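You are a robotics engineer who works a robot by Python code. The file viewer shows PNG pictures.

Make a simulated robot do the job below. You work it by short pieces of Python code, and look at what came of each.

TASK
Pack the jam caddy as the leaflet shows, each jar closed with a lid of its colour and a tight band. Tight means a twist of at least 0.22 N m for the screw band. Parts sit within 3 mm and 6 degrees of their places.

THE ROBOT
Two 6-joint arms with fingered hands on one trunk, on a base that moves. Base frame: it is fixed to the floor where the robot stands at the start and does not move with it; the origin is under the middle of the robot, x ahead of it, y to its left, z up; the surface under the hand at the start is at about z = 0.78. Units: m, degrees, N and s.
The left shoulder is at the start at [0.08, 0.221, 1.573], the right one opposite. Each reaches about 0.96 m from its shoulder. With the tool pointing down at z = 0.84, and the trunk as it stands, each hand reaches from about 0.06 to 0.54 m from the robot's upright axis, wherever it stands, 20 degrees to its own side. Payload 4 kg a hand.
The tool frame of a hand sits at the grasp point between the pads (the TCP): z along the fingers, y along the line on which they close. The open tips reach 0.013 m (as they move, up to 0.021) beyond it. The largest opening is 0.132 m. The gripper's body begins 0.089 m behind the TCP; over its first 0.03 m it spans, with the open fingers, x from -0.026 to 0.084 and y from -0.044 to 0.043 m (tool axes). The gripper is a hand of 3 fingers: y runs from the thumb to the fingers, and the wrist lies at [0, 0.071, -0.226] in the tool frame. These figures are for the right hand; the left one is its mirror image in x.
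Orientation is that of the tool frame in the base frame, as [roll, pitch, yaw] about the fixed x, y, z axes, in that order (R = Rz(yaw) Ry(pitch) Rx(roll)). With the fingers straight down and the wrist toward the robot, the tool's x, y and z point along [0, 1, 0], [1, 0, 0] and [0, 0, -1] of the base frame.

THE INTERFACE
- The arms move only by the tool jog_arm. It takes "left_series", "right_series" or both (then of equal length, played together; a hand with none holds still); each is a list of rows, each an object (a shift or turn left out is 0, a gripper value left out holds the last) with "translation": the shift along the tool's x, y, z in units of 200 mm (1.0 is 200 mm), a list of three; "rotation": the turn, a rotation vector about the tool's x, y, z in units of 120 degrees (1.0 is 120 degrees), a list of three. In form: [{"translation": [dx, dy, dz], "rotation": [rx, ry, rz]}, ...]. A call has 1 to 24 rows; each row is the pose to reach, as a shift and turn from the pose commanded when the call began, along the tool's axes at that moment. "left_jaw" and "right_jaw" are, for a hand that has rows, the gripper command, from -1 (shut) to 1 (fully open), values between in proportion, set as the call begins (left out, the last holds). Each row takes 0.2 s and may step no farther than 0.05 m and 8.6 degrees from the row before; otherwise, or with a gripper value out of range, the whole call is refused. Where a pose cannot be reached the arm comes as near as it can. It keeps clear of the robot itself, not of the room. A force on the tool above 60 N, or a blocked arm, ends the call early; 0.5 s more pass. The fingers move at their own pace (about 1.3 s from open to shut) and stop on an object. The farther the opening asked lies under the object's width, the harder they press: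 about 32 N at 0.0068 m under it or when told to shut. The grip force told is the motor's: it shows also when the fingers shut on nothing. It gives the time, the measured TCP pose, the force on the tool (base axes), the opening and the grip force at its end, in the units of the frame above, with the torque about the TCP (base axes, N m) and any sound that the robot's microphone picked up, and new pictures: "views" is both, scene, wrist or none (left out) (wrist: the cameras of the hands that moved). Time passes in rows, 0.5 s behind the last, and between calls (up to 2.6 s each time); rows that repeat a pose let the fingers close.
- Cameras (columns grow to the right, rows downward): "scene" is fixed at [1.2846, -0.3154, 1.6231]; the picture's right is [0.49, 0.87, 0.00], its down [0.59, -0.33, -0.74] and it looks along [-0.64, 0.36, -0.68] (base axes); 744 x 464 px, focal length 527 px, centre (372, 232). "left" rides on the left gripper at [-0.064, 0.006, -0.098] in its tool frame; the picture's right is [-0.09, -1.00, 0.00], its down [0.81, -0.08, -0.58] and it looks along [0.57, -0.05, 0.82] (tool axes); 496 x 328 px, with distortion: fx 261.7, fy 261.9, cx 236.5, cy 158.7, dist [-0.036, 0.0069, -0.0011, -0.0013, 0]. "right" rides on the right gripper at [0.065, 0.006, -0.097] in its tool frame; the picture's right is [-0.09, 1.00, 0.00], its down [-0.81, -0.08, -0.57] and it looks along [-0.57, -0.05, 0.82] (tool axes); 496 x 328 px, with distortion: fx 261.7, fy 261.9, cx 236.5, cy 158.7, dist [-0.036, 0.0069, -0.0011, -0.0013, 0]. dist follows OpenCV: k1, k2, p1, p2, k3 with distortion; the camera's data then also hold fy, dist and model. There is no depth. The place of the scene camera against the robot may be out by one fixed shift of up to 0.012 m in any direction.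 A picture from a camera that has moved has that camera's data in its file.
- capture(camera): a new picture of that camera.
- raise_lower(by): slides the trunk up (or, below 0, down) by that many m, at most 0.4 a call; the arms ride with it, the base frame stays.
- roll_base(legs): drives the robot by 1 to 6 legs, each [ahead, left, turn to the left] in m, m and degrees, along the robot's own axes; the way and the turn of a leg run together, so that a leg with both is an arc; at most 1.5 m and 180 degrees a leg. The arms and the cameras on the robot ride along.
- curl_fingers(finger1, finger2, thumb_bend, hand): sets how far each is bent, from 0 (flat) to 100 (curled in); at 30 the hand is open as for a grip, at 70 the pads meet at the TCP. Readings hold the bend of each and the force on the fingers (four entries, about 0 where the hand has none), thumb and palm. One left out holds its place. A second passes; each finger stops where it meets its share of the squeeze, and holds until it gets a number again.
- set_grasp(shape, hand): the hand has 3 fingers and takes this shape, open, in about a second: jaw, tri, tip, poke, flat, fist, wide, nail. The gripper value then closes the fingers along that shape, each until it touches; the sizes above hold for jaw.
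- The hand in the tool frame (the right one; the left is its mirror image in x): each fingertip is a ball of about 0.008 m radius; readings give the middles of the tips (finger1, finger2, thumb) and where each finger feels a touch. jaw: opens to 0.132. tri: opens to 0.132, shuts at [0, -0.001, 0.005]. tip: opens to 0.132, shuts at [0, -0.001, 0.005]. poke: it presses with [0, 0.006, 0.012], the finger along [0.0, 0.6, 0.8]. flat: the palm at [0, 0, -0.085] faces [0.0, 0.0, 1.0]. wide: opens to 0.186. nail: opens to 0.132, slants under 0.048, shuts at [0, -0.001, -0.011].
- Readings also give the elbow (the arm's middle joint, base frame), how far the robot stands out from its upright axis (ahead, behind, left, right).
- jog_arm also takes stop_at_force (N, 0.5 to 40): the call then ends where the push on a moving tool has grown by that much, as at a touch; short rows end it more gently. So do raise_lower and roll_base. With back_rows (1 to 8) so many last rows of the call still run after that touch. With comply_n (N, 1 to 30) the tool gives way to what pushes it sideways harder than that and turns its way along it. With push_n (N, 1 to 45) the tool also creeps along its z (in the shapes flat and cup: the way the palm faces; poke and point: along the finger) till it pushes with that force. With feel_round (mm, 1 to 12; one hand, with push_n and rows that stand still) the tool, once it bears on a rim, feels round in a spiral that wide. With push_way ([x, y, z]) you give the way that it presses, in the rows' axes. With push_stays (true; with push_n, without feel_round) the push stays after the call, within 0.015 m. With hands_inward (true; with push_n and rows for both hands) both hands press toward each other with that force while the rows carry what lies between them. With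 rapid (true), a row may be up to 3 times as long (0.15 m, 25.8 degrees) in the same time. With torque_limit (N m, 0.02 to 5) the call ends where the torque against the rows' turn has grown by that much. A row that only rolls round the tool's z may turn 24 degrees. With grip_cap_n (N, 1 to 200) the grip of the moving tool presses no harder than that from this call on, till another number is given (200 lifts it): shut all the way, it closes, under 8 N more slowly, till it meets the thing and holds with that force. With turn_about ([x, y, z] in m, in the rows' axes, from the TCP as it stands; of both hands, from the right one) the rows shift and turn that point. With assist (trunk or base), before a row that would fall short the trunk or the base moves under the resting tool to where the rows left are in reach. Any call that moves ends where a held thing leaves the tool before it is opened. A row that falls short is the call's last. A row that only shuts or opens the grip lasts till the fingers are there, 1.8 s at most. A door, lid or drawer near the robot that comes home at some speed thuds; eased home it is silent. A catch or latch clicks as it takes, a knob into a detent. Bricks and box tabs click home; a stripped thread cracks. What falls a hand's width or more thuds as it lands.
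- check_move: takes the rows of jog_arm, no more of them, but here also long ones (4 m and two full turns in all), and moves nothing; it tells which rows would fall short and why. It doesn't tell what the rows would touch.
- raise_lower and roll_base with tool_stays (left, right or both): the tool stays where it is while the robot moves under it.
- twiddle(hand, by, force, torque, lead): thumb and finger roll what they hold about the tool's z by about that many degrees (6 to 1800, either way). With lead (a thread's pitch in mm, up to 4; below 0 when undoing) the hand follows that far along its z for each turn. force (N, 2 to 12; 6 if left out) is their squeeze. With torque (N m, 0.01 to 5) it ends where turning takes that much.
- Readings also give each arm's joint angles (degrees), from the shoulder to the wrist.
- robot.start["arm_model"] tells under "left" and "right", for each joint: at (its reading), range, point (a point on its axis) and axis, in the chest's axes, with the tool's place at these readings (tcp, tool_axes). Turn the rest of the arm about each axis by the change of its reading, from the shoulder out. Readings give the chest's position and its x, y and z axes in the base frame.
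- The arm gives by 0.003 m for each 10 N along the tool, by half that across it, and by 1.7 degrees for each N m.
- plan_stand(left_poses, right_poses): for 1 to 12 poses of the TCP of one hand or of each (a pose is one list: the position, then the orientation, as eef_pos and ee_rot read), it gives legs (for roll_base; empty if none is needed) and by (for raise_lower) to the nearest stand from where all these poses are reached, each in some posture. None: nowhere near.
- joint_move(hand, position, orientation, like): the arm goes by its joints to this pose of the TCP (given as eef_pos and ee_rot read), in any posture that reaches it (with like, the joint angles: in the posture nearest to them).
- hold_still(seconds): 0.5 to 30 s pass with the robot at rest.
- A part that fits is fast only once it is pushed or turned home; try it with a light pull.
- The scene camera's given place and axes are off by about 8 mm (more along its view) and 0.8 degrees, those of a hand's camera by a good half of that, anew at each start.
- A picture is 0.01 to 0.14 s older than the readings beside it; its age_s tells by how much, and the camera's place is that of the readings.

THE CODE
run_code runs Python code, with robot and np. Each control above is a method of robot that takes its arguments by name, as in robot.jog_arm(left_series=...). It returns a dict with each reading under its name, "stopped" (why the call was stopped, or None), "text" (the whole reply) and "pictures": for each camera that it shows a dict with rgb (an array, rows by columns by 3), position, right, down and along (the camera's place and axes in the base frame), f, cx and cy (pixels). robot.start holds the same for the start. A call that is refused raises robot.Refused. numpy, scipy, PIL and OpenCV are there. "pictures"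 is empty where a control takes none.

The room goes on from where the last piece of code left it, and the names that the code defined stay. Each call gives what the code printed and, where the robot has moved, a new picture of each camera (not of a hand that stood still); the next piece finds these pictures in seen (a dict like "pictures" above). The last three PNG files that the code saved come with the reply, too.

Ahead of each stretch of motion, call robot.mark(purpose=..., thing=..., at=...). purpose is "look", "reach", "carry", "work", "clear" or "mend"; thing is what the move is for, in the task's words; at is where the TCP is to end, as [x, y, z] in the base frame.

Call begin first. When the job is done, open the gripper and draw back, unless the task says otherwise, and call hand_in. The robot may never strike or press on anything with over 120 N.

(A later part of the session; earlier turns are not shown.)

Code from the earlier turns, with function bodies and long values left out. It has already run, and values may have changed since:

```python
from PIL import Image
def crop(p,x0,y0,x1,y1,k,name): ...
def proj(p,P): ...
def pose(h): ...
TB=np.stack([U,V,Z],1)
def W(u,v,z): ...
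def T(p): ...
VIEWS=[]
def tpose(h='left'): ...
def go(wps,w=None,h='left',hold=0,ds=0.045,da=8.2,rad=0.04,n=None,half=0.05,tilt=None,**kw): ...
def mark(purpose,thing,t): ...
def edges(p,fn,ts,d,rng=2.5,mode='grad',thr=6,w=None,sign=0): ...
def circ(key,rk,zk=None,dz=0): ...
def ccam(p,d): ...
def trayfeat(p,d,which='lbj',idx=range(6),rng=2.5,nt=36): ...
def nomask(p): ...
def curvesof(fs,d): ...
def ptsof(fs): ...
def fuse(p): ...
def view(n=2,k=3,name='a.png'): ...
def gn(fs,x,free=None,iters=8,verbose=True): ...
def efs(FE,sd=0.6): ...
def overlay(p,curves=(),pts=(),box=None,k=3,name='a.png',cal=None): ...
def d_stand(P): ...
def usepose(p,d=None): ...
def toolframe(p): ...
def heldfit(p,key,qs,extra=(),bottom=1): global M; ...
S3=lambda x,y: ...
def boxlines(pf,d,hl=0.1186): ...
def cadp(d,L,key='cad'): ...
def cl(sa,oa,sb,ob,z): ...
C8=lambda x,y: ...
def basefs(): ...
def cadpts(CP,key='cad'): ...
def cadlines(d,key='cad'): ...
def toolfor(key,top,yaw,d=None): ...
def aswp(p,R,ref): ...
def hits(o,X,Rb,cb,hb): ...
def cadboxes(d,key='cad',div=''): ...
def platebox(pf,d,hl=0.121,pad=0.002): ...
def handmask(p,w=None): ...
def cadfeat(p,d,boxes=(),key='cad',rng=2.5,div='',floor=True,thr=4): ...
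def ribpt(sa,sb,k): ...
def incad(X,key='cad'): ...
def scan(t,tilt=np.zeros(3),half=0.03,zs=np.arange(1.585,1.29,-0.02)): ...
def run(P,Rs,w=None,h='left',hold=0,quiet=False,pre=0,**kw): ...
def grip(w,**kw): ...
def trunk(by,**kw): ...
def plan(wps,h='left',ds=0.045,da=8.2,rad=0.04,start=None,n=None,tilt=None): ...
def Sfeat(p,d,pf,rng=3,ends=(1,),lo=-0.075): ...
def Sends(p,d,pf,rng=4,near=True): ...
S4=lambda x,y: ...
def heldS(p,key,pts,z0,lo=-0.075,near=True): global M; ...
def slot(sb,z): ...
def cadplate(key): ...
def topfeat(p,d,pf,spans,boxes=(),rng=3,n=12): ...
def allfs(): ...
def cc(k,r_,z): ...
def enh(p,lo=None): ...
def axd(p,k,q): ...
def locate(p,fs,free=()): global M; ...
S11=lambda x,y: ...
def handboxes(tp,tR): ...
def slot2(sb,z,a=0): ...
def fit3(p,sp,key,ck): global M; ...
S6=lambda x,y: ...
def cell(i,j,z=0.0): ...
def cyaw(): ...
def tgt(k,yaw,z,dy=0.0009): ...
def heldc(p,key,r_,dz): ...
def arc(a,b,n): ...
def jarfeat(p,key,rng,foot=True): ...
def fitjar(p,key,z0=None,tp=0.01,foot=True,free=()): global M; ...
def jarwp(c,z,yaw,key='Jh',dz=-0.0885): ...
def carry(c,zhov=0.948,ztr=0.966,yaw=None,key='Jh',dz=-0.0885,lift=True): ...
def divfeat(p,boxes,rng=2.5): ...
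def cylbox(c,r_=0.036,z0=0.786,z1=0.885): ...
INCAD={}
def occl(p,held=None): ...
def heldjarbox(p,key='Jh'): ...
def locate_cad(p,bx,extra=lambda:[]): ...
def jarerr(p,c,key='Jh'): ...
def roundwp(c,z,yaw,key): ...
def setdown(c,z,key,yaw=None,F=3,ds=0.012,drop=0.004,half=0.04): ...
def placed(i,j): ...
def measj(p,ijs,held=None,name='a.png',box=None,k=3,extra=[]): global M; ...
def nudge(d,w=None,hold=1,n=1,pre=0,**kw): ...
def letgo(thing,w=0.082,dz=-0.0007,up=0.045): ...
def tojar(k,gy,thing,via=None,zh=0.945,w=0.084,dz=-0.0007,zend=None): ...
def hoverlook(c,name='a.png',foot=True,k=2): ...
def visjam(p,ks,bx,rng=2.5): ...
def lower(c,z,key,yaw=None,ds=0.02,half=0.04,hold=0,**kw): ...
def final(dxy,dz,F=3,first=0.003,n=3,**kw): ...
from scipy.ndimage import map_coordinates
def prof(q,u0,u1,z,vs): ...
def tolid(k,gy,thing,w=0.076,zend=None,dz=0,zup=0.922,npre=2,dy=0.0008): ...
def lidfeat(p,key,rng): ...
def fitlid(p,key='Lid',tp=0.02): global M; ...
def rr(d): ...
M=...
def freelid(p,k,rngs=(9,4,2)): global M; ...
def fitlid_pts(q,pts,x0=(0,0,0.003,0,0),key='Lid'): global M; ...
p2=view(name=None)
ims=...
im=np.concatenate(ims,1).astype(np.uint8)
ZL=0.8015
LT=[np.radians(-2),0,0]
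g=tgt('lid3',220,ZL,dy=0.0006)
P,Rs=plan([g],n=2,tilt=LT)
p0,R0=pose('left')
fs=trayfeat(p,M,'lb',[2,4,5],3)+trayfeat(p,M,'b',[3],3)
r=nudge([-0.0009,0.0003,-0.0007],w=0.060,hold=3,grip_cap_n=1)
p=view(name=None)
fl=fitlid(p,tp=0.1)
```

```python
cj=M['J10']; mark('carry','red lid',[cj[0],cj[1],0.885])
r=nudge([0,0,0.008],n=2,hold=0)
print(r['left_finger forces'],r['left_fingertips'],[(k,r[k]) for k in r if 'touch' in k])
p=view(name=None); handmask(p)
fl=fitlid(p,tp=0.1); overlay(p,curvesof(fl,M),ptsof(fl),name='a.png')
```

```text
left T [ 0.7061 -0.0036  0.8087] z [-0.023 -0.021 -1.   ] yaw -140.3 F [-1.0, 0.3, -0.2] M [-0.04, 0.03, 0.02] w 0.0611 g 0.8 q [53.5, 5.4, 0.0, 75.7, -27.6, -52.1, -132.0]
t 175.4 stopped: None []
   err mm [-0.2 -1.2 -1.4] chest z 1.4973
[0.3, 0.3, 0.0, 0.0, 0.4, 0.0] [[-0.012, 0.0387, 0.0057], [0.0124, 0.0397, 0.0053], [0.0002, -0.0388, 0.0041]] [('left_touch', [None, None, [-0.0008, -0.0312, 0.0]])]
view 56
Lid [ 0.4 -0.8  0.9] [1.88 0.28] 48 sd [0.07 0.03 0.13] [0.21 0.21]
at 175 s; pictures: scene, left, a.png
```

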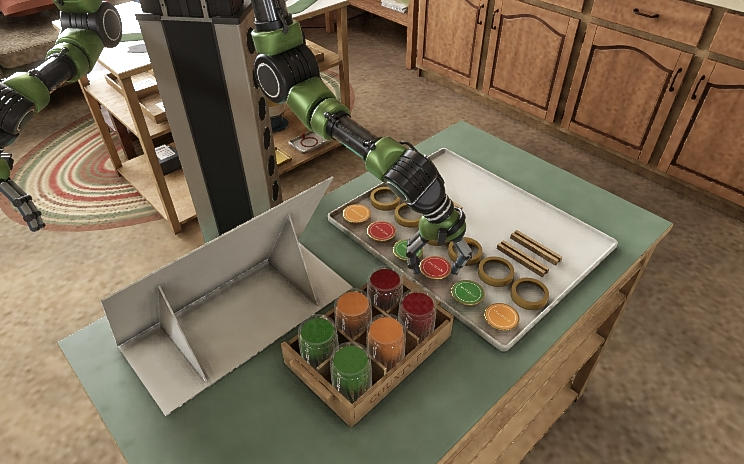

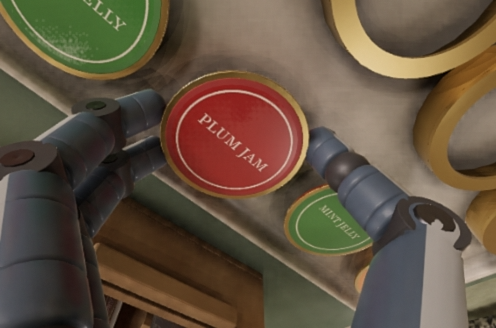

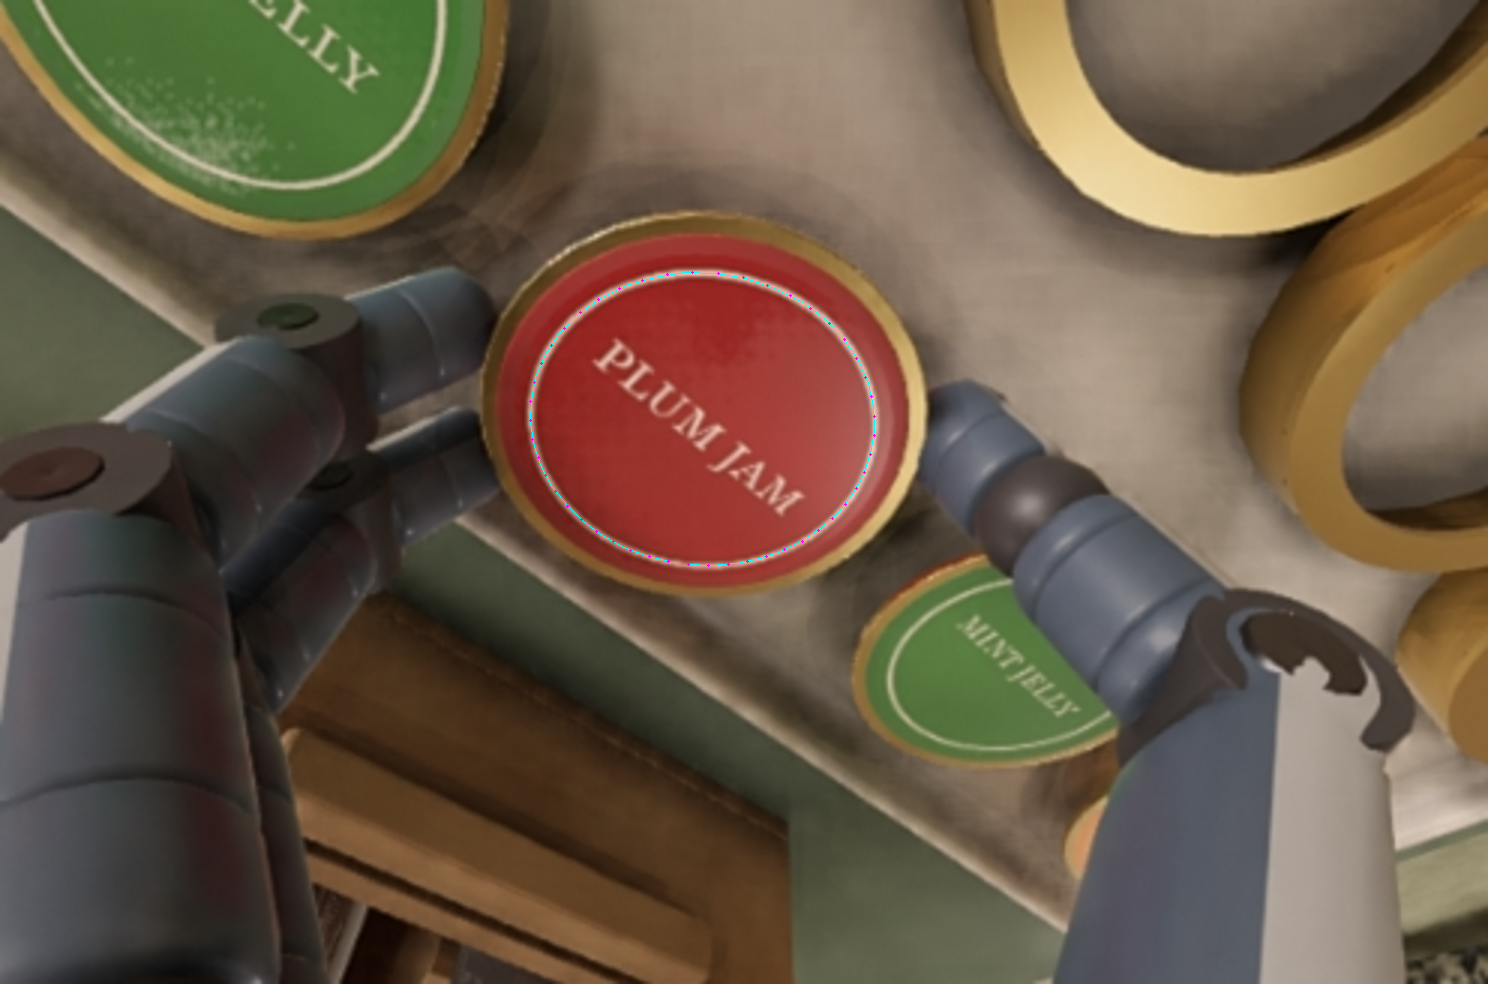

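```python
def carrylid(c,yaw=227,zh=0.904,key='Lid',ztr=0.916,ds=0.04,lift=True,half=0.04):
    t=tpose(); wp,tl=roundwp(c,zh,yaw,key); d=np.array(wp[:2])-t[:2]; L=np.linalg.norm(d); d/=L
    wps=([[t[0],t[1],0.86,t[3]],[t[0]+0.02*d[0],t[1]+0.02*d[1],ztr+0.004,t[3]]] if lift else [])+[[wp[0]-0.012*d[0],wp[1]-0.012*d[1],ztr,yaw],wp]
    return go(wps,tilt=tl,hold=1,rad=0.03,ds=ds,half=half)
r=carrylid(cj)
print(r['left_finger forces'])
p=view(name=None); handmask(p); fl=fitlid(p,tp=0.1)
ks=list(INCAD.values())
def lidbox(p,key='Lid',r_=0.034,h=0.003):
    c_=T(toolframe(p)(M,M[key][:3]))[0]; return cylbox(c_,r_,c_[2]-h,c_[2]+0.0005)
fs=locate_cad(p,occl(p,lidbox(p)),extra=lambda:visjam(p,ks,lidbox(p)))
print(T(toolframe(p)(M,M['Lid'][:3])),cj)
tt_=np.linspace(0,2*np.pi,60)
overlay(p,curvesof(fl+fs,M)+[circ('J10',0.0283,'zj')(M,tt_),circ('J10',0.0323,'zj',0.0062)(M,tt_),circ('J10',0.034,'zj',-0.0885)(M,tt_)],ptsof(fl+fs),name='b.png')
crop(p,120,0,370,200,6,'a.png')
```

```text
audit n=9 stretch 0.627 jointmargin 35 bend>=53 stand 0.049 column 0.129 jump 6 ok
left T [ 0.7836 -0.1412  0.9037] z [-0.023 -0.022 -1.   ] yaw -132.9 F [0.5, -0.9, 0.2] M [-0.02, -0.01, 0.01] w 0.0609 g 1.0 q [36.2, 19.3, 0.0, 73.0, -34.1, -74.4, -114.9]
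t 177.9 stopped: None []
   err mm [-0.1  3.4  0.6] chest z 1.4973
[0.3, 0.2, 0.0, 0.0, 0.5, 0.0]
view 57
Lid [ 0.4 -0.8  0.9] [1.92 0.2 ] 48 sd [0.07 0.03 0.13] [0.21 0.21]
vk57 [ 0.1 -0.8 -0.1 -0.6 -0.5 -0.5] n 27 tool [  0.784   -0.142    0.9034 227.0349]
[[ 0.7839 -0.1428  0.9043]] [ 0.7835 -0.1454]
at 178 s; pictures: scene, left, b.png, a.png
```

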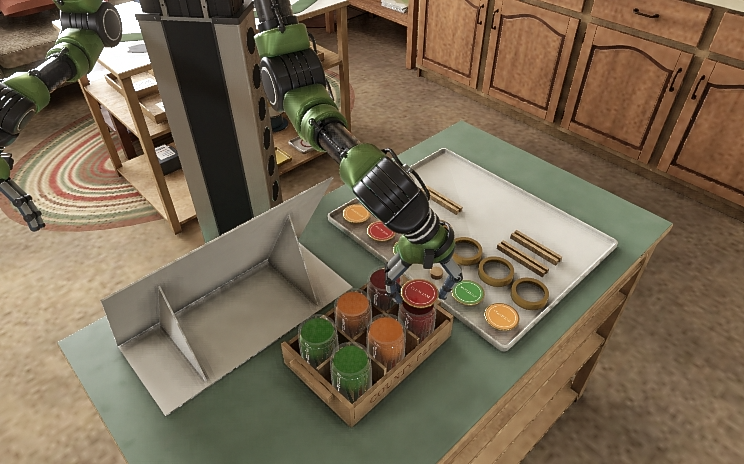

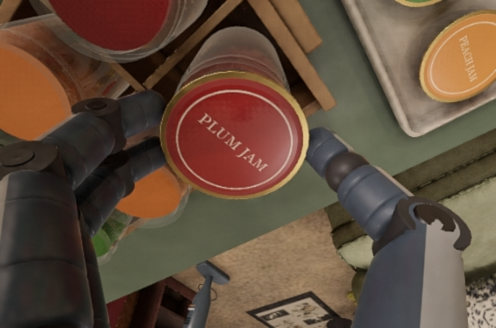

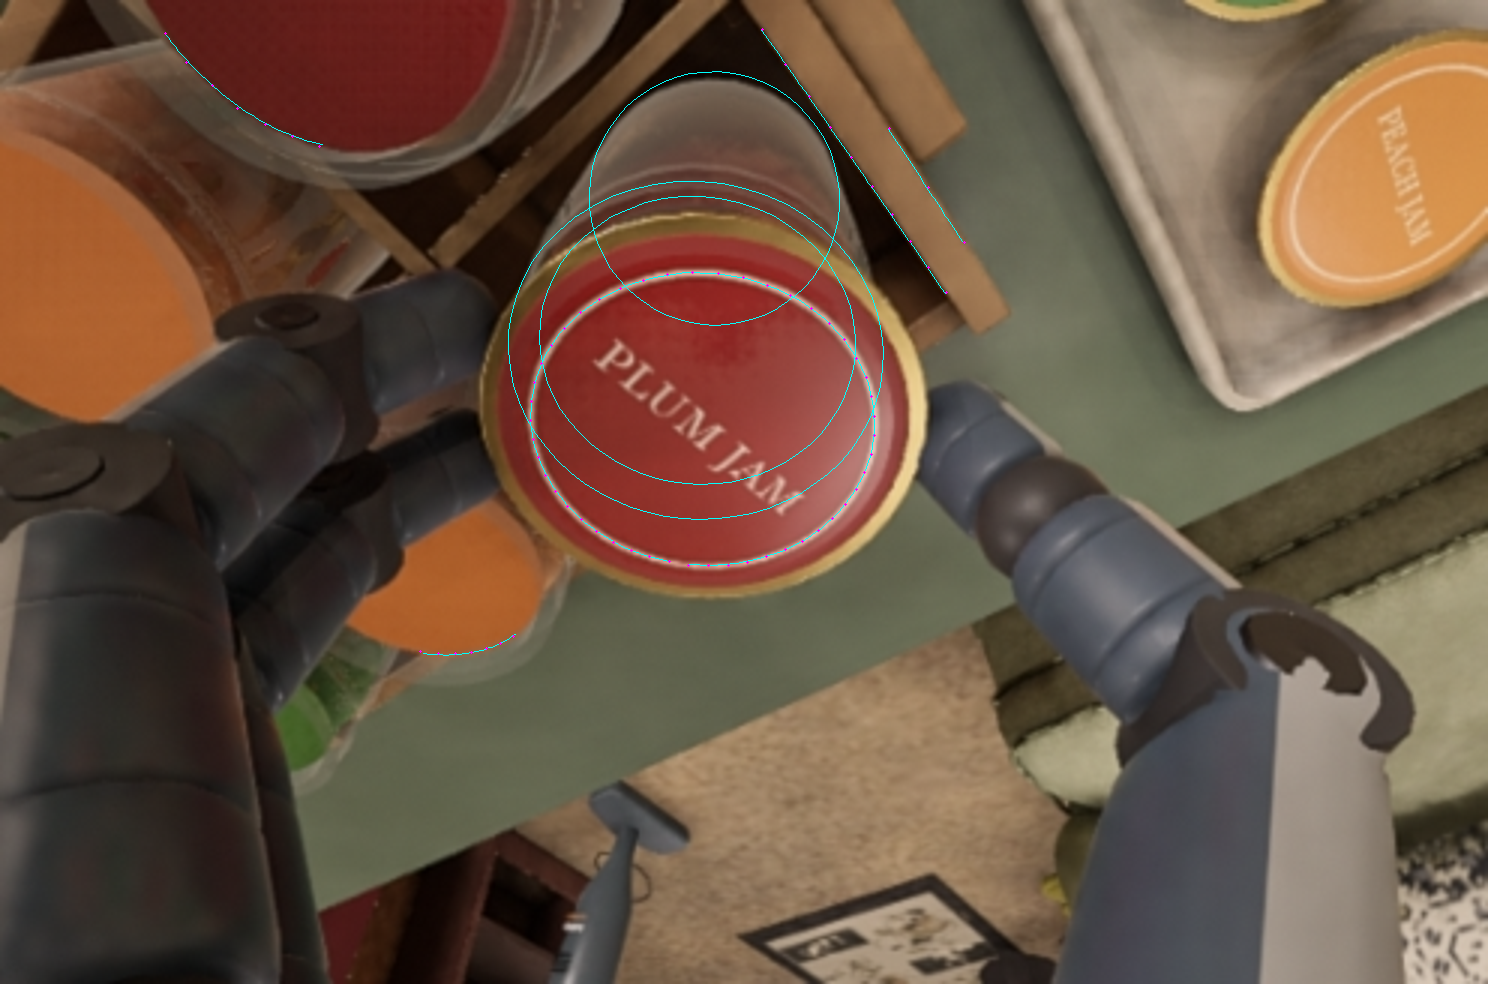

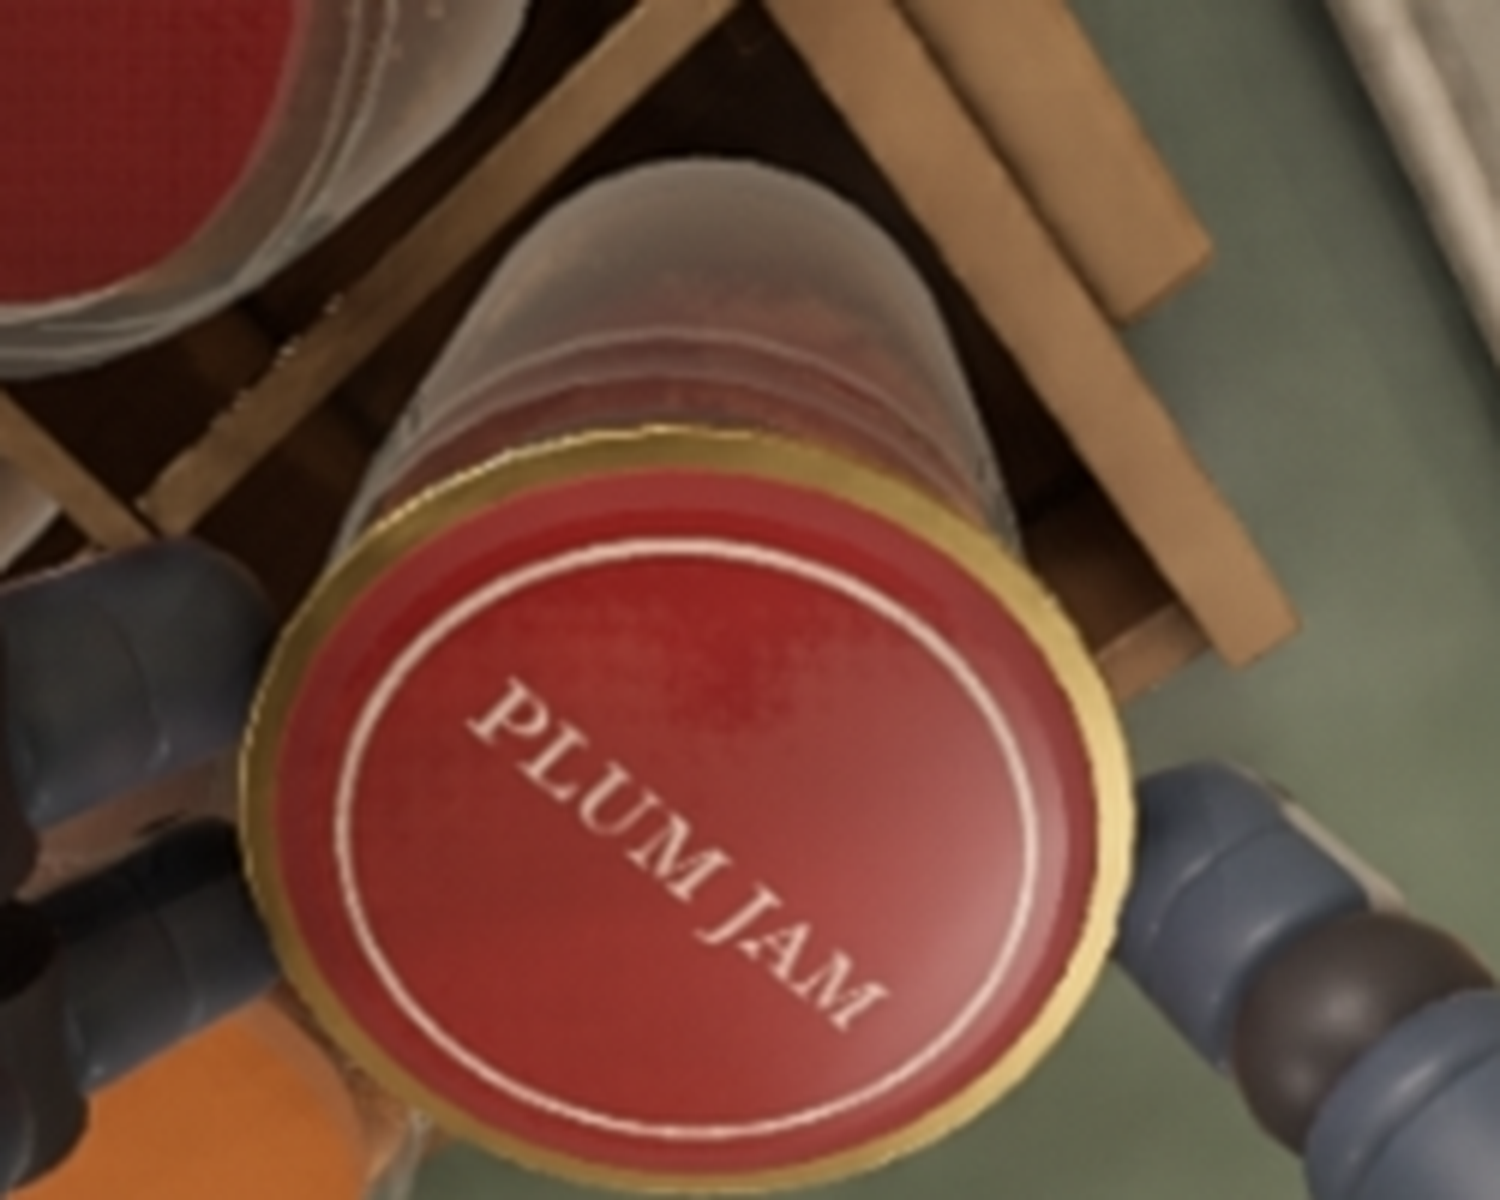

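```python
def ringprof(q,c,z,rs,span=35,n=60):
    c_=ccam(q,dict(M)); d=T(c_['position'])[:2]-c[:2]; a0=np.arctan2(d[1],d[0]); o=[]
    for a in a0+np.radians(np.linspace(-span,span,n)):
        X=np.stack([c[0]+rs*np.cos(a),c[1]+rs*np.sin(a),z+0*rs],1)@TB.T; uv=proj(c_,X)
        o.append(np.stack([map_coordinates(q['rgb'][...,j].astype(float),[uv[:,1],uv[:,0]],order=3) for j in range(3)],-1))
    return np.transpose(o,(1,0,2)),T(c_['position'])[2],np.linalg.norm(d)
def heldcen(q):
    M['tmp']=np.array([0,-0.002,-0.001,0.01,0.]); fitjar(q,'tmp'); return T(toolframe(q)(M,M['tmp'][:3]))[0]
rs=np.arange(0.052,0.024,-0.00005); ims=[]
for vi,c_ in ((26,M['jar1']),(30,M['jar2']),(34,M['jar0']),(39,M['jar5']),(25,M['J12']),(57,M['J10']),(46,M['J10'])):
    im,zc,dd=ringprof(VIEWS[vi],c_,0.8753,rs); m=im.mean((1,2)); print(vi,zc.round(4),dd.round(4)); im=(im-im.min())/(np.percentile(im,97)-im.min())*230
    im[40::40,::6]=[0,255,255]; ims+=[np.repeat(im,3,1),np.zeros((len(rs),4,3))]
im=np.clip(np.concatenate(ims,1),0,255).astype(np.uint8); Image.fromarray(im).resize((im.shape[1],int(im.shape[0]*1.5))).save('a.png')
```

```text
26 0.9742 0.0639
30 0.9767 0.0615
34 0.976 0.0604
39 0.9765 0.0644
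25 1.0248 0.0641
57 1.0026 0.0644
46 0.9737 0.0621
at 178 s; pictures: a.png
```

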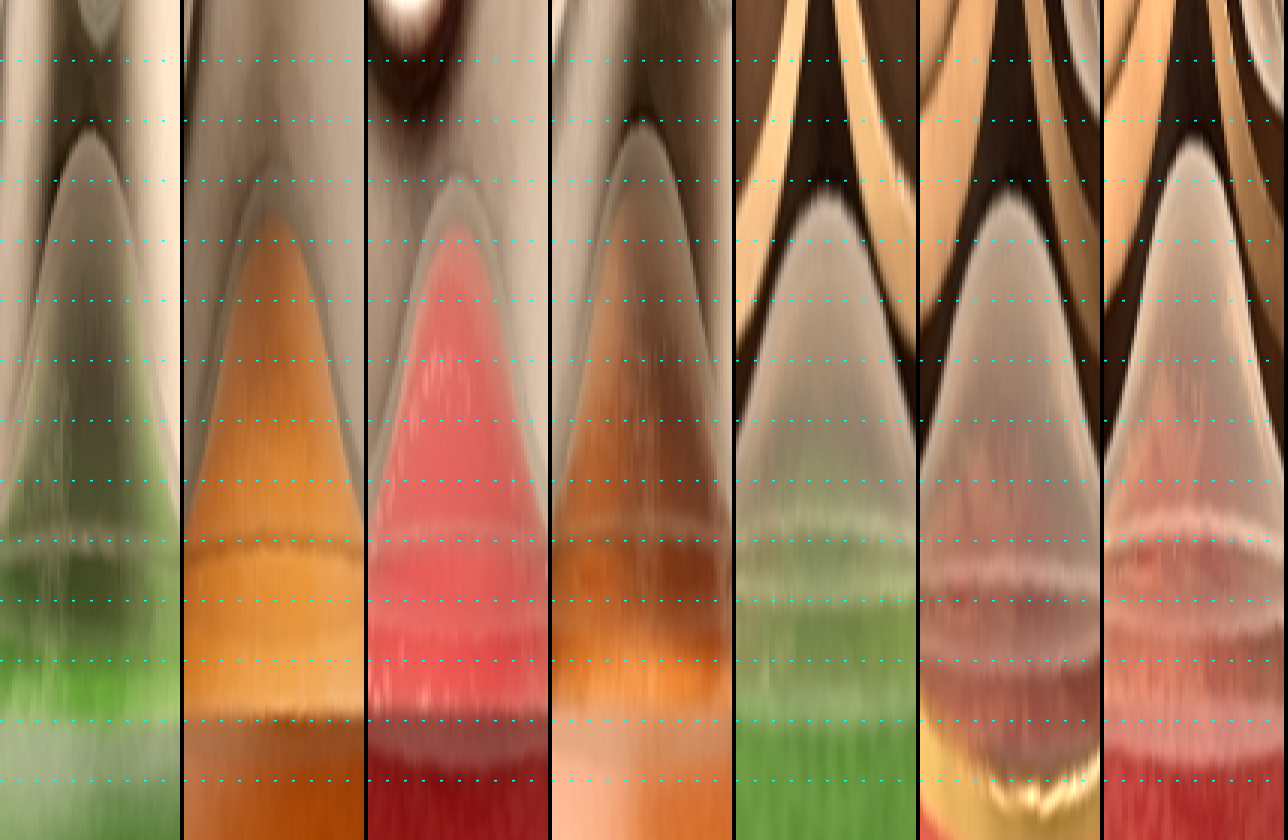

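```python
M['r1']=np.array([0.0335]); M['z1']=np.array([0.871]); M['rf2']=np.array([0.034]); M['zf2']=np.array([0.7868])
def nearfeat(q,key,rng,span1=45,spanf=55,bx=(),ring=True,foot=True):
    c_=ccam(q,dict(M)); d=T(c_['position'])[:2]-M[key][:2]; a0=np.arctan2(d[1],d[0]); out=[]; qq=nomask(q)
    for fn,ts,mode,thr,sg in ([(circ(key,'r1','z1'),a0+np.radians(np.linspace(-span1,span1,24)),'ridge',4,0)] if ring else [])+([(circ(key,'rf2','zf2'),a0+np.radians(np.linspace(-spanf,spanf,24)),'grad',3,0)] if foot else []):
        ok=np.ones(len(ts),bool)
        for B_ in bx: ok&=~hits(c_['position'],fn(M,ts),*B_)
        if ok.sum()>3:
            e=edges(qq,fn,ts[ok],M,rng,mode,thr,sign=sg)
            if len(e[0])>3: out.append((fn,e))
    return out
cal=[(25,'J12'),(26,'jar1'),(34,'jar0'),(39,'jar5')]
for rng in (2.5,1.5):
    FE=[(VIEWS[i],nearfeat(VIEWS[i],k,rng)) for i,k in cal]
    M,sd=gn(efs(FE)+[lambda d:(d['zf2']-0.7868)/0.001],M,free=['r1','z1','rf2','zf2'])
print([(k,M[k].round(4),sd[k].round(4)) for k in ('r1','z1','rf2','zf2')],[[len(e[0]) for f,e in fs] for q,fs in FE])
def fitnear(q,key,bx=(),**kw):
    global M
    x0=M[key].copy()
    for rng in (4,2,1.5):
        fs=nearfeat(q,key,rng,bx=bx,**kw); M,sd=gn([lambda d:(d[key]-x0)/0.003]+efs([(q,fs)]),M,free=[key],verbose=False)
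    print(key,'moved',((M[key]-x0)*1000).round(1),'sd',(sd[key]*1000).round(2),[len(e[0]) for f,e in fs]); return fs
for i,k in cal:
    for kw in (dict(foot=False),dict(ring=False)):
        M['tmp']=M[k].copy(); fitnear(VIEWS[i],'tmp',**kw)
for kw in (dict(foot=False),dict(ring=False),{}):
    M['tmp']=M['J10'].copy(); fn_=fitnear(p,'tmp',**kw)
overlay(p,curvesof(fn_,M),ptsof(fn_),box=(120,0,370,120),k=6,name='a.png')
```

```text
rms 1.04 n 174 it 3
rms 0.87 n 140 it 3
[('r1', array([0.0338]), array([0.0001])), ('z1', array([0.8727]), array([0.0007])), ('rf2', array([0.0338]), array([0.0001])), ('zf2', array([0.7878]), array([0.0008]))] [[23, 22], [14], [11, 22], [23, 24]]
tmp moved [0.  0.6] sd [0.12 0.19] [20]
tmp moved [-0.7  0.6] sd [0.14 0.16] [24]
tmp moved [ 0.5 -0.4] sd [0.09 0.19] [17]
tmp moved [0.6 0.1] sd [0.09 0.15] [24]
tmp moved [ 0.8 -0.6] sd [0.14 0.17] [9]
tmp moved [-0.   0.2] sd [0.1  0.16] [22]
tmp moved [0.1 0.1] sd [0.09 0.12] [21]
tmp moved [-0.2 -0.3] sd [0.11 0.13] [24]
tmp moved [ 1.3 -1.1] sd [0.12 0.15] [16]
tmp moved [ 0.8 -0.8] sd [0.14 0.14] [24]
tmp moved [ 1.  -1.2] sd [0.11 0.11] [23, 16]
at 178 s; pictures: a.png
```

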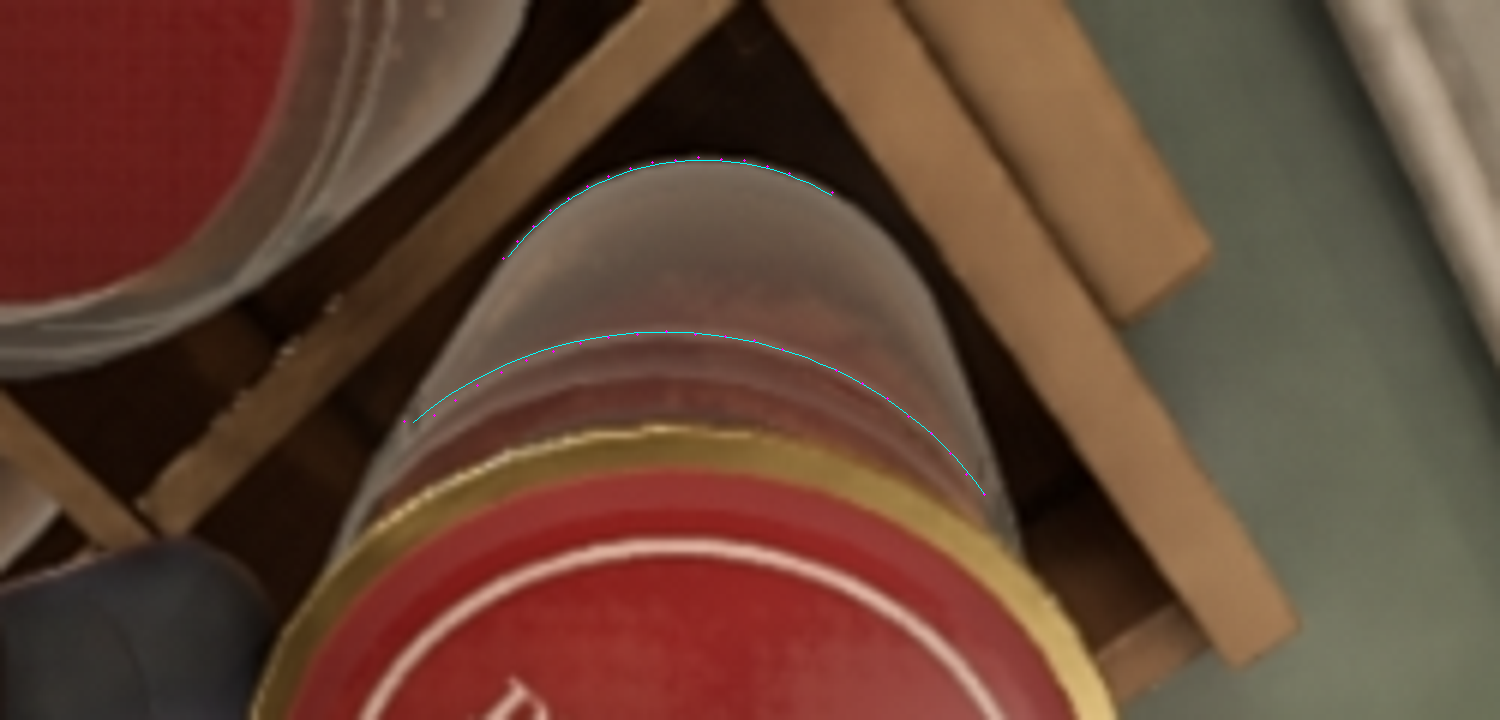

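```python
M['J10']=M['J10']+[0.0009,-0.0009]; cj=M['J10']
def lidlook(key,name=None,hk='Lid'):
    p=view(name=None); handmask(p); fl=fitlid(p,tp=0.1); ks=[k for k in INCAD.values() if k!=key and k not in LIDDED]
    bx=lidbox(p)+sum([cylbox(M[k],0.033,0.8815,0.884) for k in LIDDED],[])
    fs=locate_cad(p,occl(p,lidbox(p)),extra=lambda:visjam(p,ks,bx)+lidsfeat(p,bx=lidbox(p)))
    M['tmp']=M[key].copy(); fn_=fitnear(p,'tmp',ring=False); f2=list(fn_); ft=M['tmp'].copy(); M['tmp']=M[key].copy(); f2+=fitnear(p,'tmp',foot=False); M['tmp']=ft
    L=T(toolframe(p)(M,M[hk][:3]))[0]; print('lid',L.round(4),'err to model',((L[:2]-M[key])*1000).round(1),'err to foot',((L[:2]-ft)*1000).round(1))
    if name: overlay(p,curvesof(fl+fs+f2,M),ptsof(fl+fs+f2),name=name)
    return p,L,ft
LIDDED={}
M['zlj']=np.array([0.8838])
def lidsfeat(p,bx=(),rng=2.5):
    out=[]; o=ccam(p,dict(M))['position']; ts=np.linspace(0,2*np.pi,36,endpoint=False)
    for k in LIDDED.values():
        fn=circ(k,'rlw','zlj'); ok=np.ones(36,bool)
        for B_ in bx: ok&=~hits(o,fn(M,ts),*B_)
        if ok.sum()>5:
            e=edges(p,fn,ts[ok],M,rng,'ridge',10,w=[0,0,1])
            if len(e[0])>5: out.append((fn,e))
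    return out
wp,tl=roundwp(cj,0.8925,227,'Lid'); r=go([wp],tilt=tl,n=2,hold=0,half=0.04); print(r['left_finger forces'])
p,L,ft=lidlook('J10','a.png')
```

```text
audit n=2 stretch 0.634 jointmargin 42 bend>=72 stand 0.044 column 0.149 jump 1 ok
left T [ 0.7832 -0.1466  0.8925] z [-0.017 -0.029 -0.999] yaw -132.9 F [0.0, 0.5, 0.3] M [0.01, 0.02, 0.03] w 0.0608 g 0.7 q [35.8, 19.4, 0.0, 70.9, -34.4, -72.7, -113.1]
t 178.8 stopped: None []
   err mm [-1.4 -1.1  1. ] chest z 1.4994
[0.3, 0.2, 0.0, 0.0, 0.9, 0.1]
view 58
Lid [ 0.5 -0.7  0.9] [1.91 0.19] 48 sd [0.07 0.03 0.13] [0.21 0.21]
vk58 [-0.  -0.3 -0.3 -0.5 -0.5 -0.7] n 35 tool [  0.784   -0.1469   0.892  226.997 ]
tmp moved [-0.2 -0.1] sd [0.13 0.14] [24]
tmp moved [ 0.3 -0.2] sd [0.11 0.13] [22]
lid [ 0.7839 -0.1477  0.8929] err to model [-0.5 -1.4] err to foot [-0.3 -1.3]
at 179 s; pictures: scene, left, a.png
```

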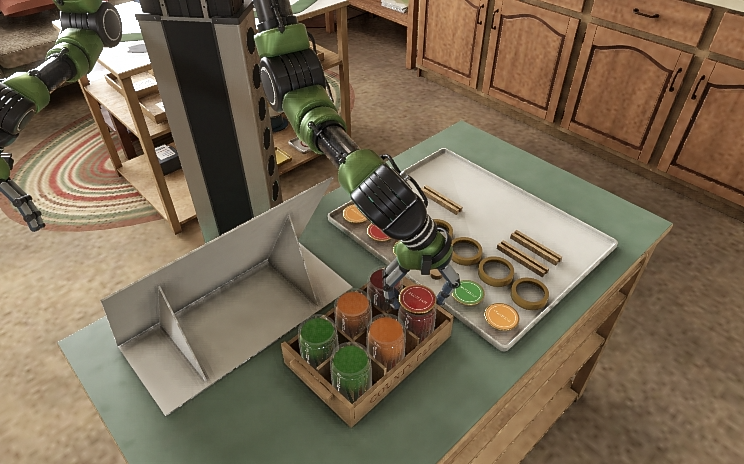

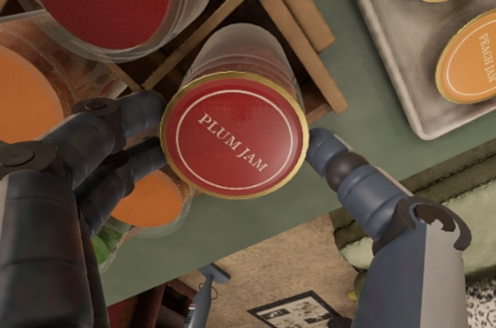

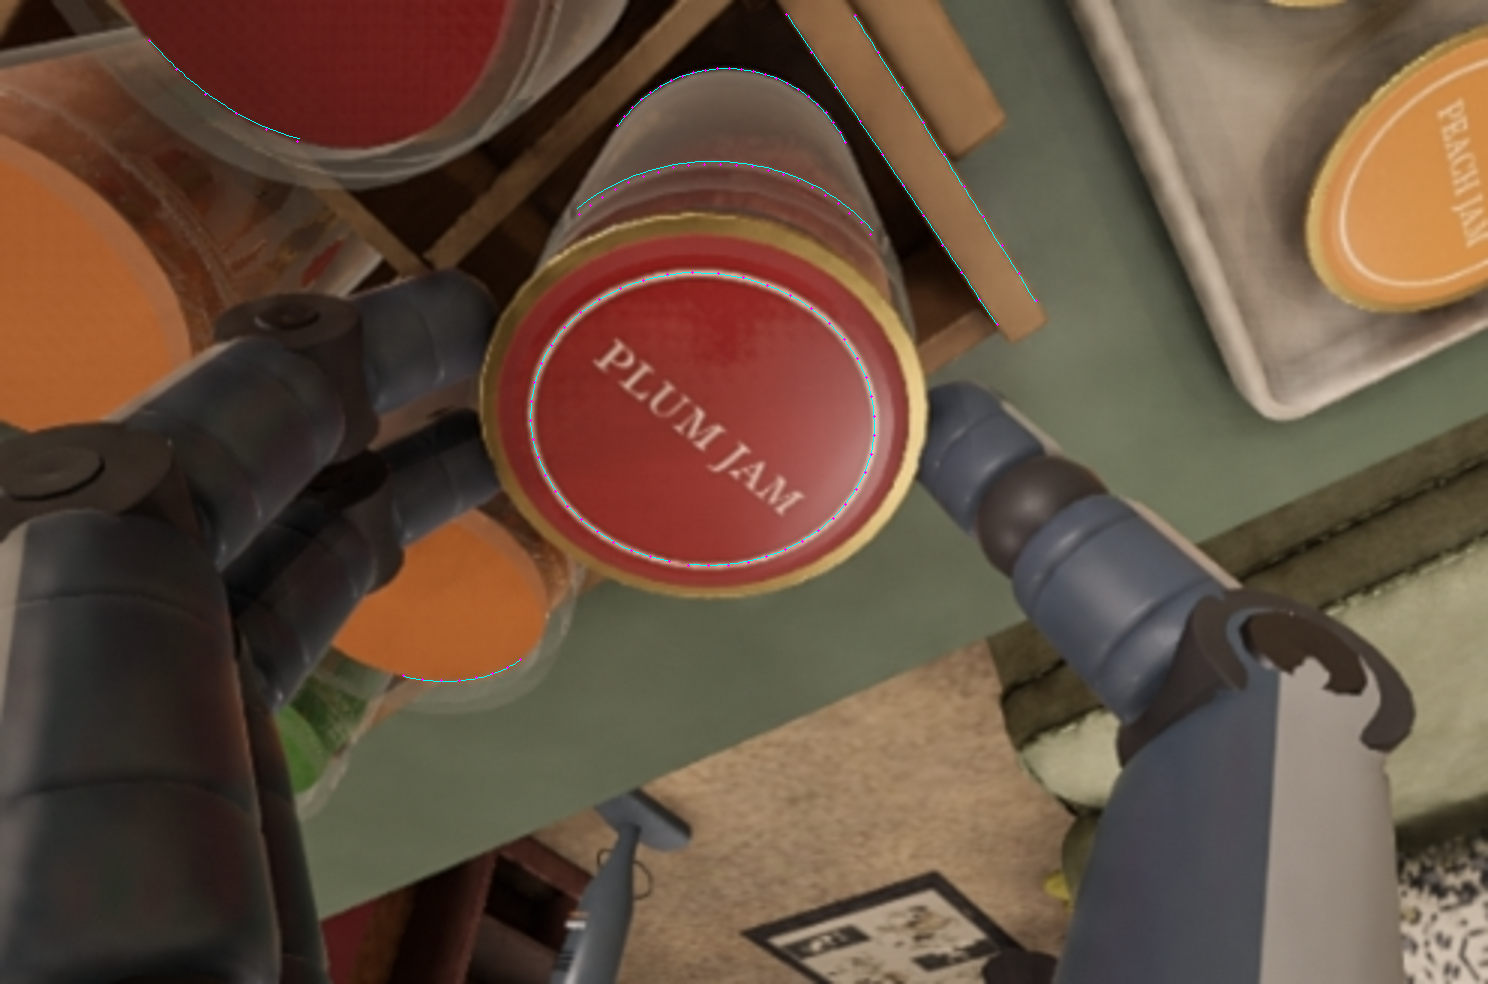

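```python
def settle(dxy,dz,n=3,first=0.3,hold=0,**kw):
    p0,R0=pose('left'); d=W(dxy[0],dxy[1],0)-W(0,0,0); P=np.array([p0+d+[0,0,z] for z in np.linspace(dz*first,dz,n)]); return run(P,np.array([R0]*n),hold=hold,**kw)
r=settle([0.0003,0.0009],-0.0092); print(r['left_finger forces'],r.get('left_touch'))
p,L,ft=lidlook('J10','a.png')
```

```text
left T [ 0.7859 -0.1468  0.8832] z [-0.016 -0.03  -0.999] yaw -133.0 F [-0.6, 1.2, 0.4] M [0.03, -0.01, 0.04] w 0.0613 g 1.0 q [35.9, 19.8, 0.0, 68.8, -34.7, -71.2, -112.2]
t 179.7 stopped: None []
   err mm [ 1.5 -0.8  0.4] chest z 1.4994
[0.2, 0.7, 0.0, 0.0, 1.4, 0.1] [None, [0.0106, 0.0322, 0.0049], [0.0001, -0.0322, 0.0038]]
view 59
Lid [ 0.6 -0.6  0.6] [1.91 0.51] 48 sd [0.07 0.03 0.13] [0.21 0.21]
vk59 [-0.1  0.1  0.1 -0.4 -0.4 -0.3] n 35 tool [  0.7853  -0.1461   0.8828 226.9867]
tmp moved [-0.1 -0.1] sd [0.12 0.13] [24]
tmp moved [ 0.3 -0.2] sd [0.11 0.11] [22]
lid [ 0.7853 -0.147   0.8834] err to model [ 0.9 -0.6] err to foot [ 1.  -0.5]
at 180 s; pictures: scene, left, a.png
```

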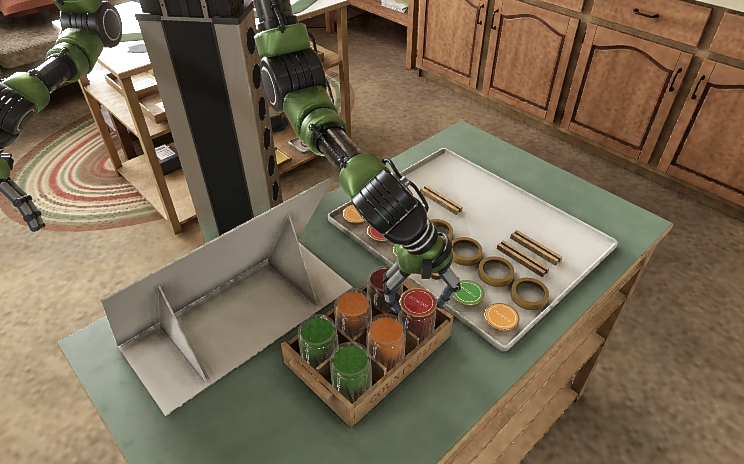

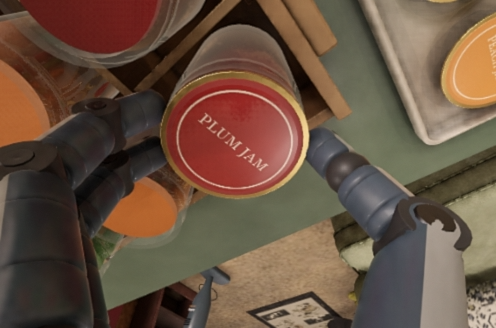

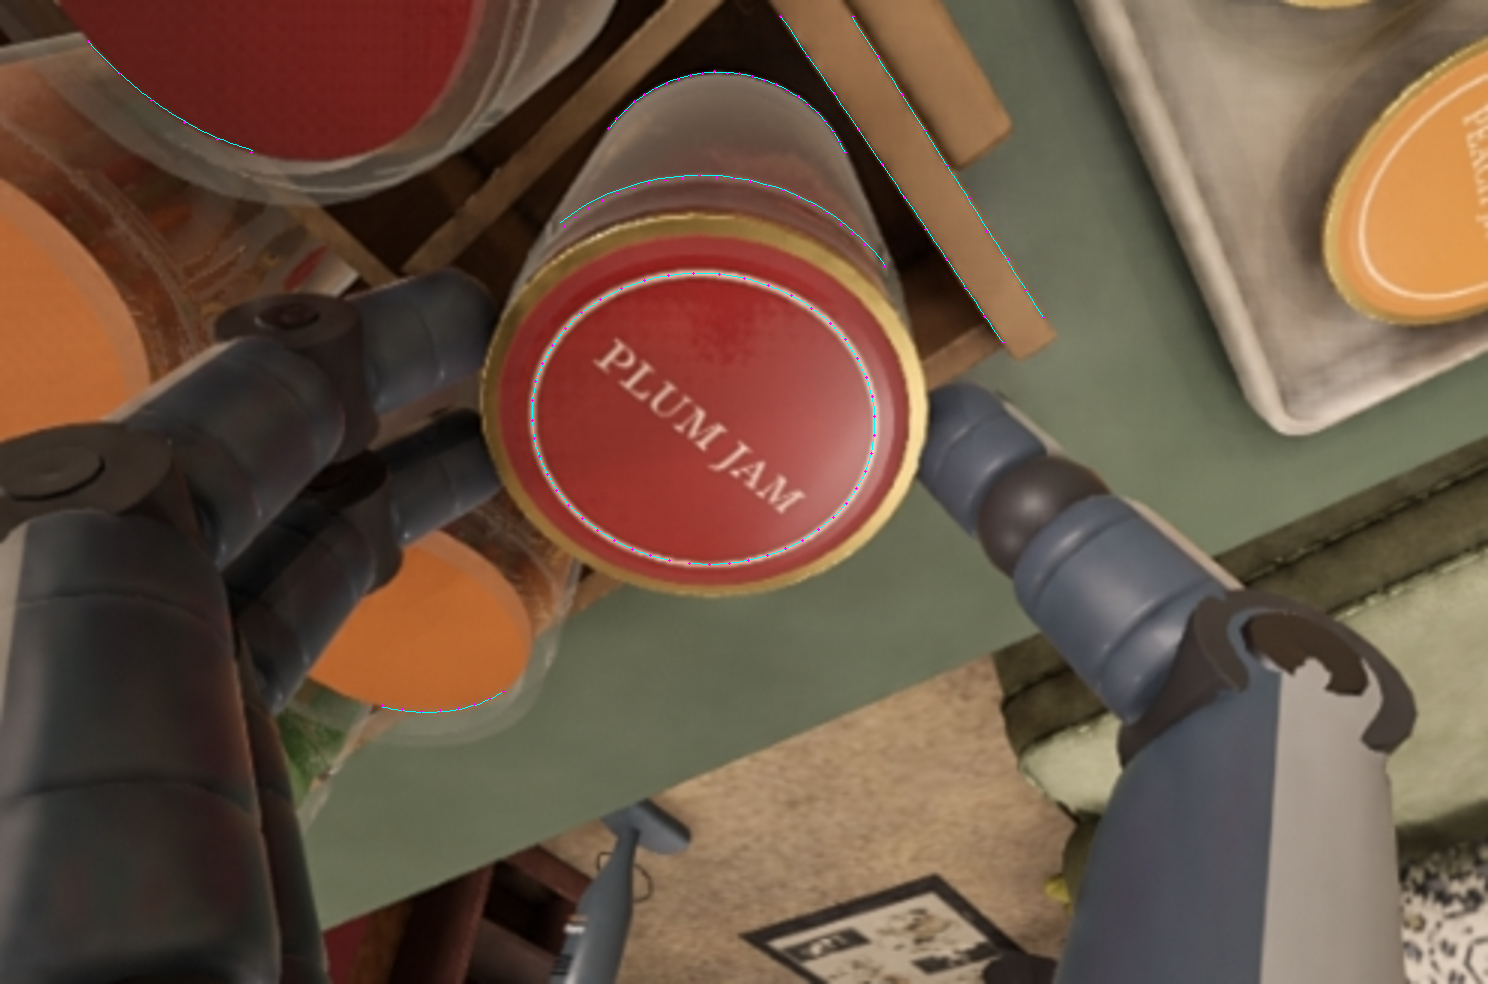

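```python
def ringoff(q):
    "offset of the fitted thread ring and foot from the jam disc, in a view of the held jar (table axes)"
    global M
    M['tmp5']=np.array([0,-0.002,-0.001,0.01,0.]); fitjar(q,'tmp5'); c_=T(toolframe(q)(M,M['tmp5'][:3]))[0]
    keep={k:M[k].copy() for k in ('z1','zf2')}; dz=c_[2]-0.8753; M['z1']=keep['z1']+dz; M['zf2']=keep['zf2']+dz; o=[]
    for kw in (dict(foot=False),dict(ring=False)):
        M['tmp']=c_[:2].copy(); fitnear(q,'tmp',**kw); o.append(M['tmp']-c_[:2])
    M.update(keep); return o
RO={}
for k,vi in (('J10',46),('J10',45),('J11',42),('J11',41),('J00',37),('J00',36),('J01',33),('J01',32),('J02',29),('J12',24)):
    print(k,vi); RO.setdefault(k,[]).append(ringoff(VIEWS[vi]))
```

```text
J10 46
tmp5 [ 0.2 -2.8 -0.5] [ 0.87 -0.16] 74
tmp moved [ 0.3 -0.1] sd [0.11 0.12] [22]
tmp moved [-0.4  0.3] sd [0.12 0.13] [24]
J10 45
tmp5 [-0.1 -3.  -0.3] [ 0.99 -0.53] 58
tmp moved [ 0.8 -0.7] sd [0.12 0.15] [7]
tmp moved [0.1 0.1] sd [0.12 0.13] [24]
J11 42
tmp5 [ 0.5 -2.7 -0.8] [0.55 0.3 ] 72
tmp moved [ 0.4 -0.1] sd [0.1  0.12] [18]
tmp moved [-1.   0.2] sd [0.12 0.13] [24]
J11 41
tmp5 [ 0.5 -2.6 -0.8] [0.56 0.19] 72
tmp moved [0.4 0.2] sd [0.1  0.12] [22]
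tmp moved [-0.8 -0. ] sd [0.12 0.13] [24]
J00 37
tmp5 [ 1.1 -2.1 -0.6] [ 1.25 -0.17] 49
tmp moved [ 0.8 -0.8] sd [0.14 0.18] [7]
tmp moved [-1.3  1.4] sd [0.13 0.12] [24]
J00 36
tmp5 [-0.5 -2.2  0.3] [ 1.35 -1.17] 70
tmp moved [-0.5 -0.1] sd [0.23 0.15] [6]
tmp moved [-0.4  0.4] sd [0.13 0.12] [24]
J01 33
tmp5 [ 0.5 -2.4 -0.5] [0.67 0.19] 72
tmp moved [-0.1 -0.3] sd [0.11 0.11] [20]
tmp moved [-0.2 -0.1] sd [0.12 0.13] [24]
J01 32
tmp5 [ 0.5 -2.4 -0.7] [0.74 0.36] 70
tmp moved [0.2 0.1] sd [0.12 0.14] [20]
tmp moved [-0.3  0.3] sd [0.12 0.13] [24]
J02 29
tmp5 [ 0.8 -2.1  0.1] [-0.32  0.24] 54
tmp moved [ 0.3 -0.8] sd [0.11 0.12] [17]
tmp moved [-0.5 -0.1] sd [0.13 0.13] [24]
J12 24
tmp5 [ 0.8 -1.8 -1.3] [1.44 1.58] 73
tmp moved [ 0.2 -0.1] sd [0.09 0.11] [23]
tmp moved [-0.5  0.5] sd [0.13 0.13] [24]
at 180 s; pictures: none, as the robot has not moved
```

```python
def sideprof(q,c,z,rs,a_c,span=60,n=160):
    c_=ccam(q,dict(M)); d=T(c_['position'])[:2]-c[:2]; a0=np.arctan2(d[1],d[0])+np.radians(a_c); o=[]
    for a in a0+np.radians(np.linspace(-span,span,n)):
        X=np.stack([c[0]+rs*np.cos(a),c[1]+rs*np.sin(a),z+0*rs],1)@TB.T; uv=proj(c_,X)
        o.append(np.stack([map_coordinates(q['rgb'][...,j].astype(float),[uv[:,1],uv[:,0]],order=3) for j in range(3)],-1))
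    return np.transpose(o,(1,0,2)),T(c_['position'])[2],np.linalg.norm(d)
rs=np.arange(0.044,0.024,-0.00005); ims=[]
for vi,k,ac in ((47,'band3',180),(51,'band3',180),(50,'band3',180),(47,'band4',180),(47,'band4',0),(43,'band5',180),(43,'band5',0),(38,'band4',180)):
    im,zc,dd=sideprof(VIEWS[vi],M[k],0.786,rs,ac); print(vi,k,zc.round(4),dd.round(4)); im=im*1.3
    im[0::40,::6]=[0,255,255]; ims+=[im,np.zeros((len(rs),4,3))]
im=np.clip(np.concatenate(ims,1),0,255).astype(np.uint8); Image.fromarray(im).resize((im.shape[1],int(im.shape[0]*1.5))).save('a.png')
crop(VIEWS[43],70,205,180,290,12,'b.png')
```

```text
47 band3 0.9065 0.0641
51 band3 0.9021 0.0615
50 band3 0.9161 0.0669
47 band4 0.9065 0.1352
47 band4 0.9065 0.1352
43 band5 0.9738 0.2842
43 band5 0.9738 0.2842
38 band4 1.168 0.2501
at 180 s; pictures: a.png, b.png
```

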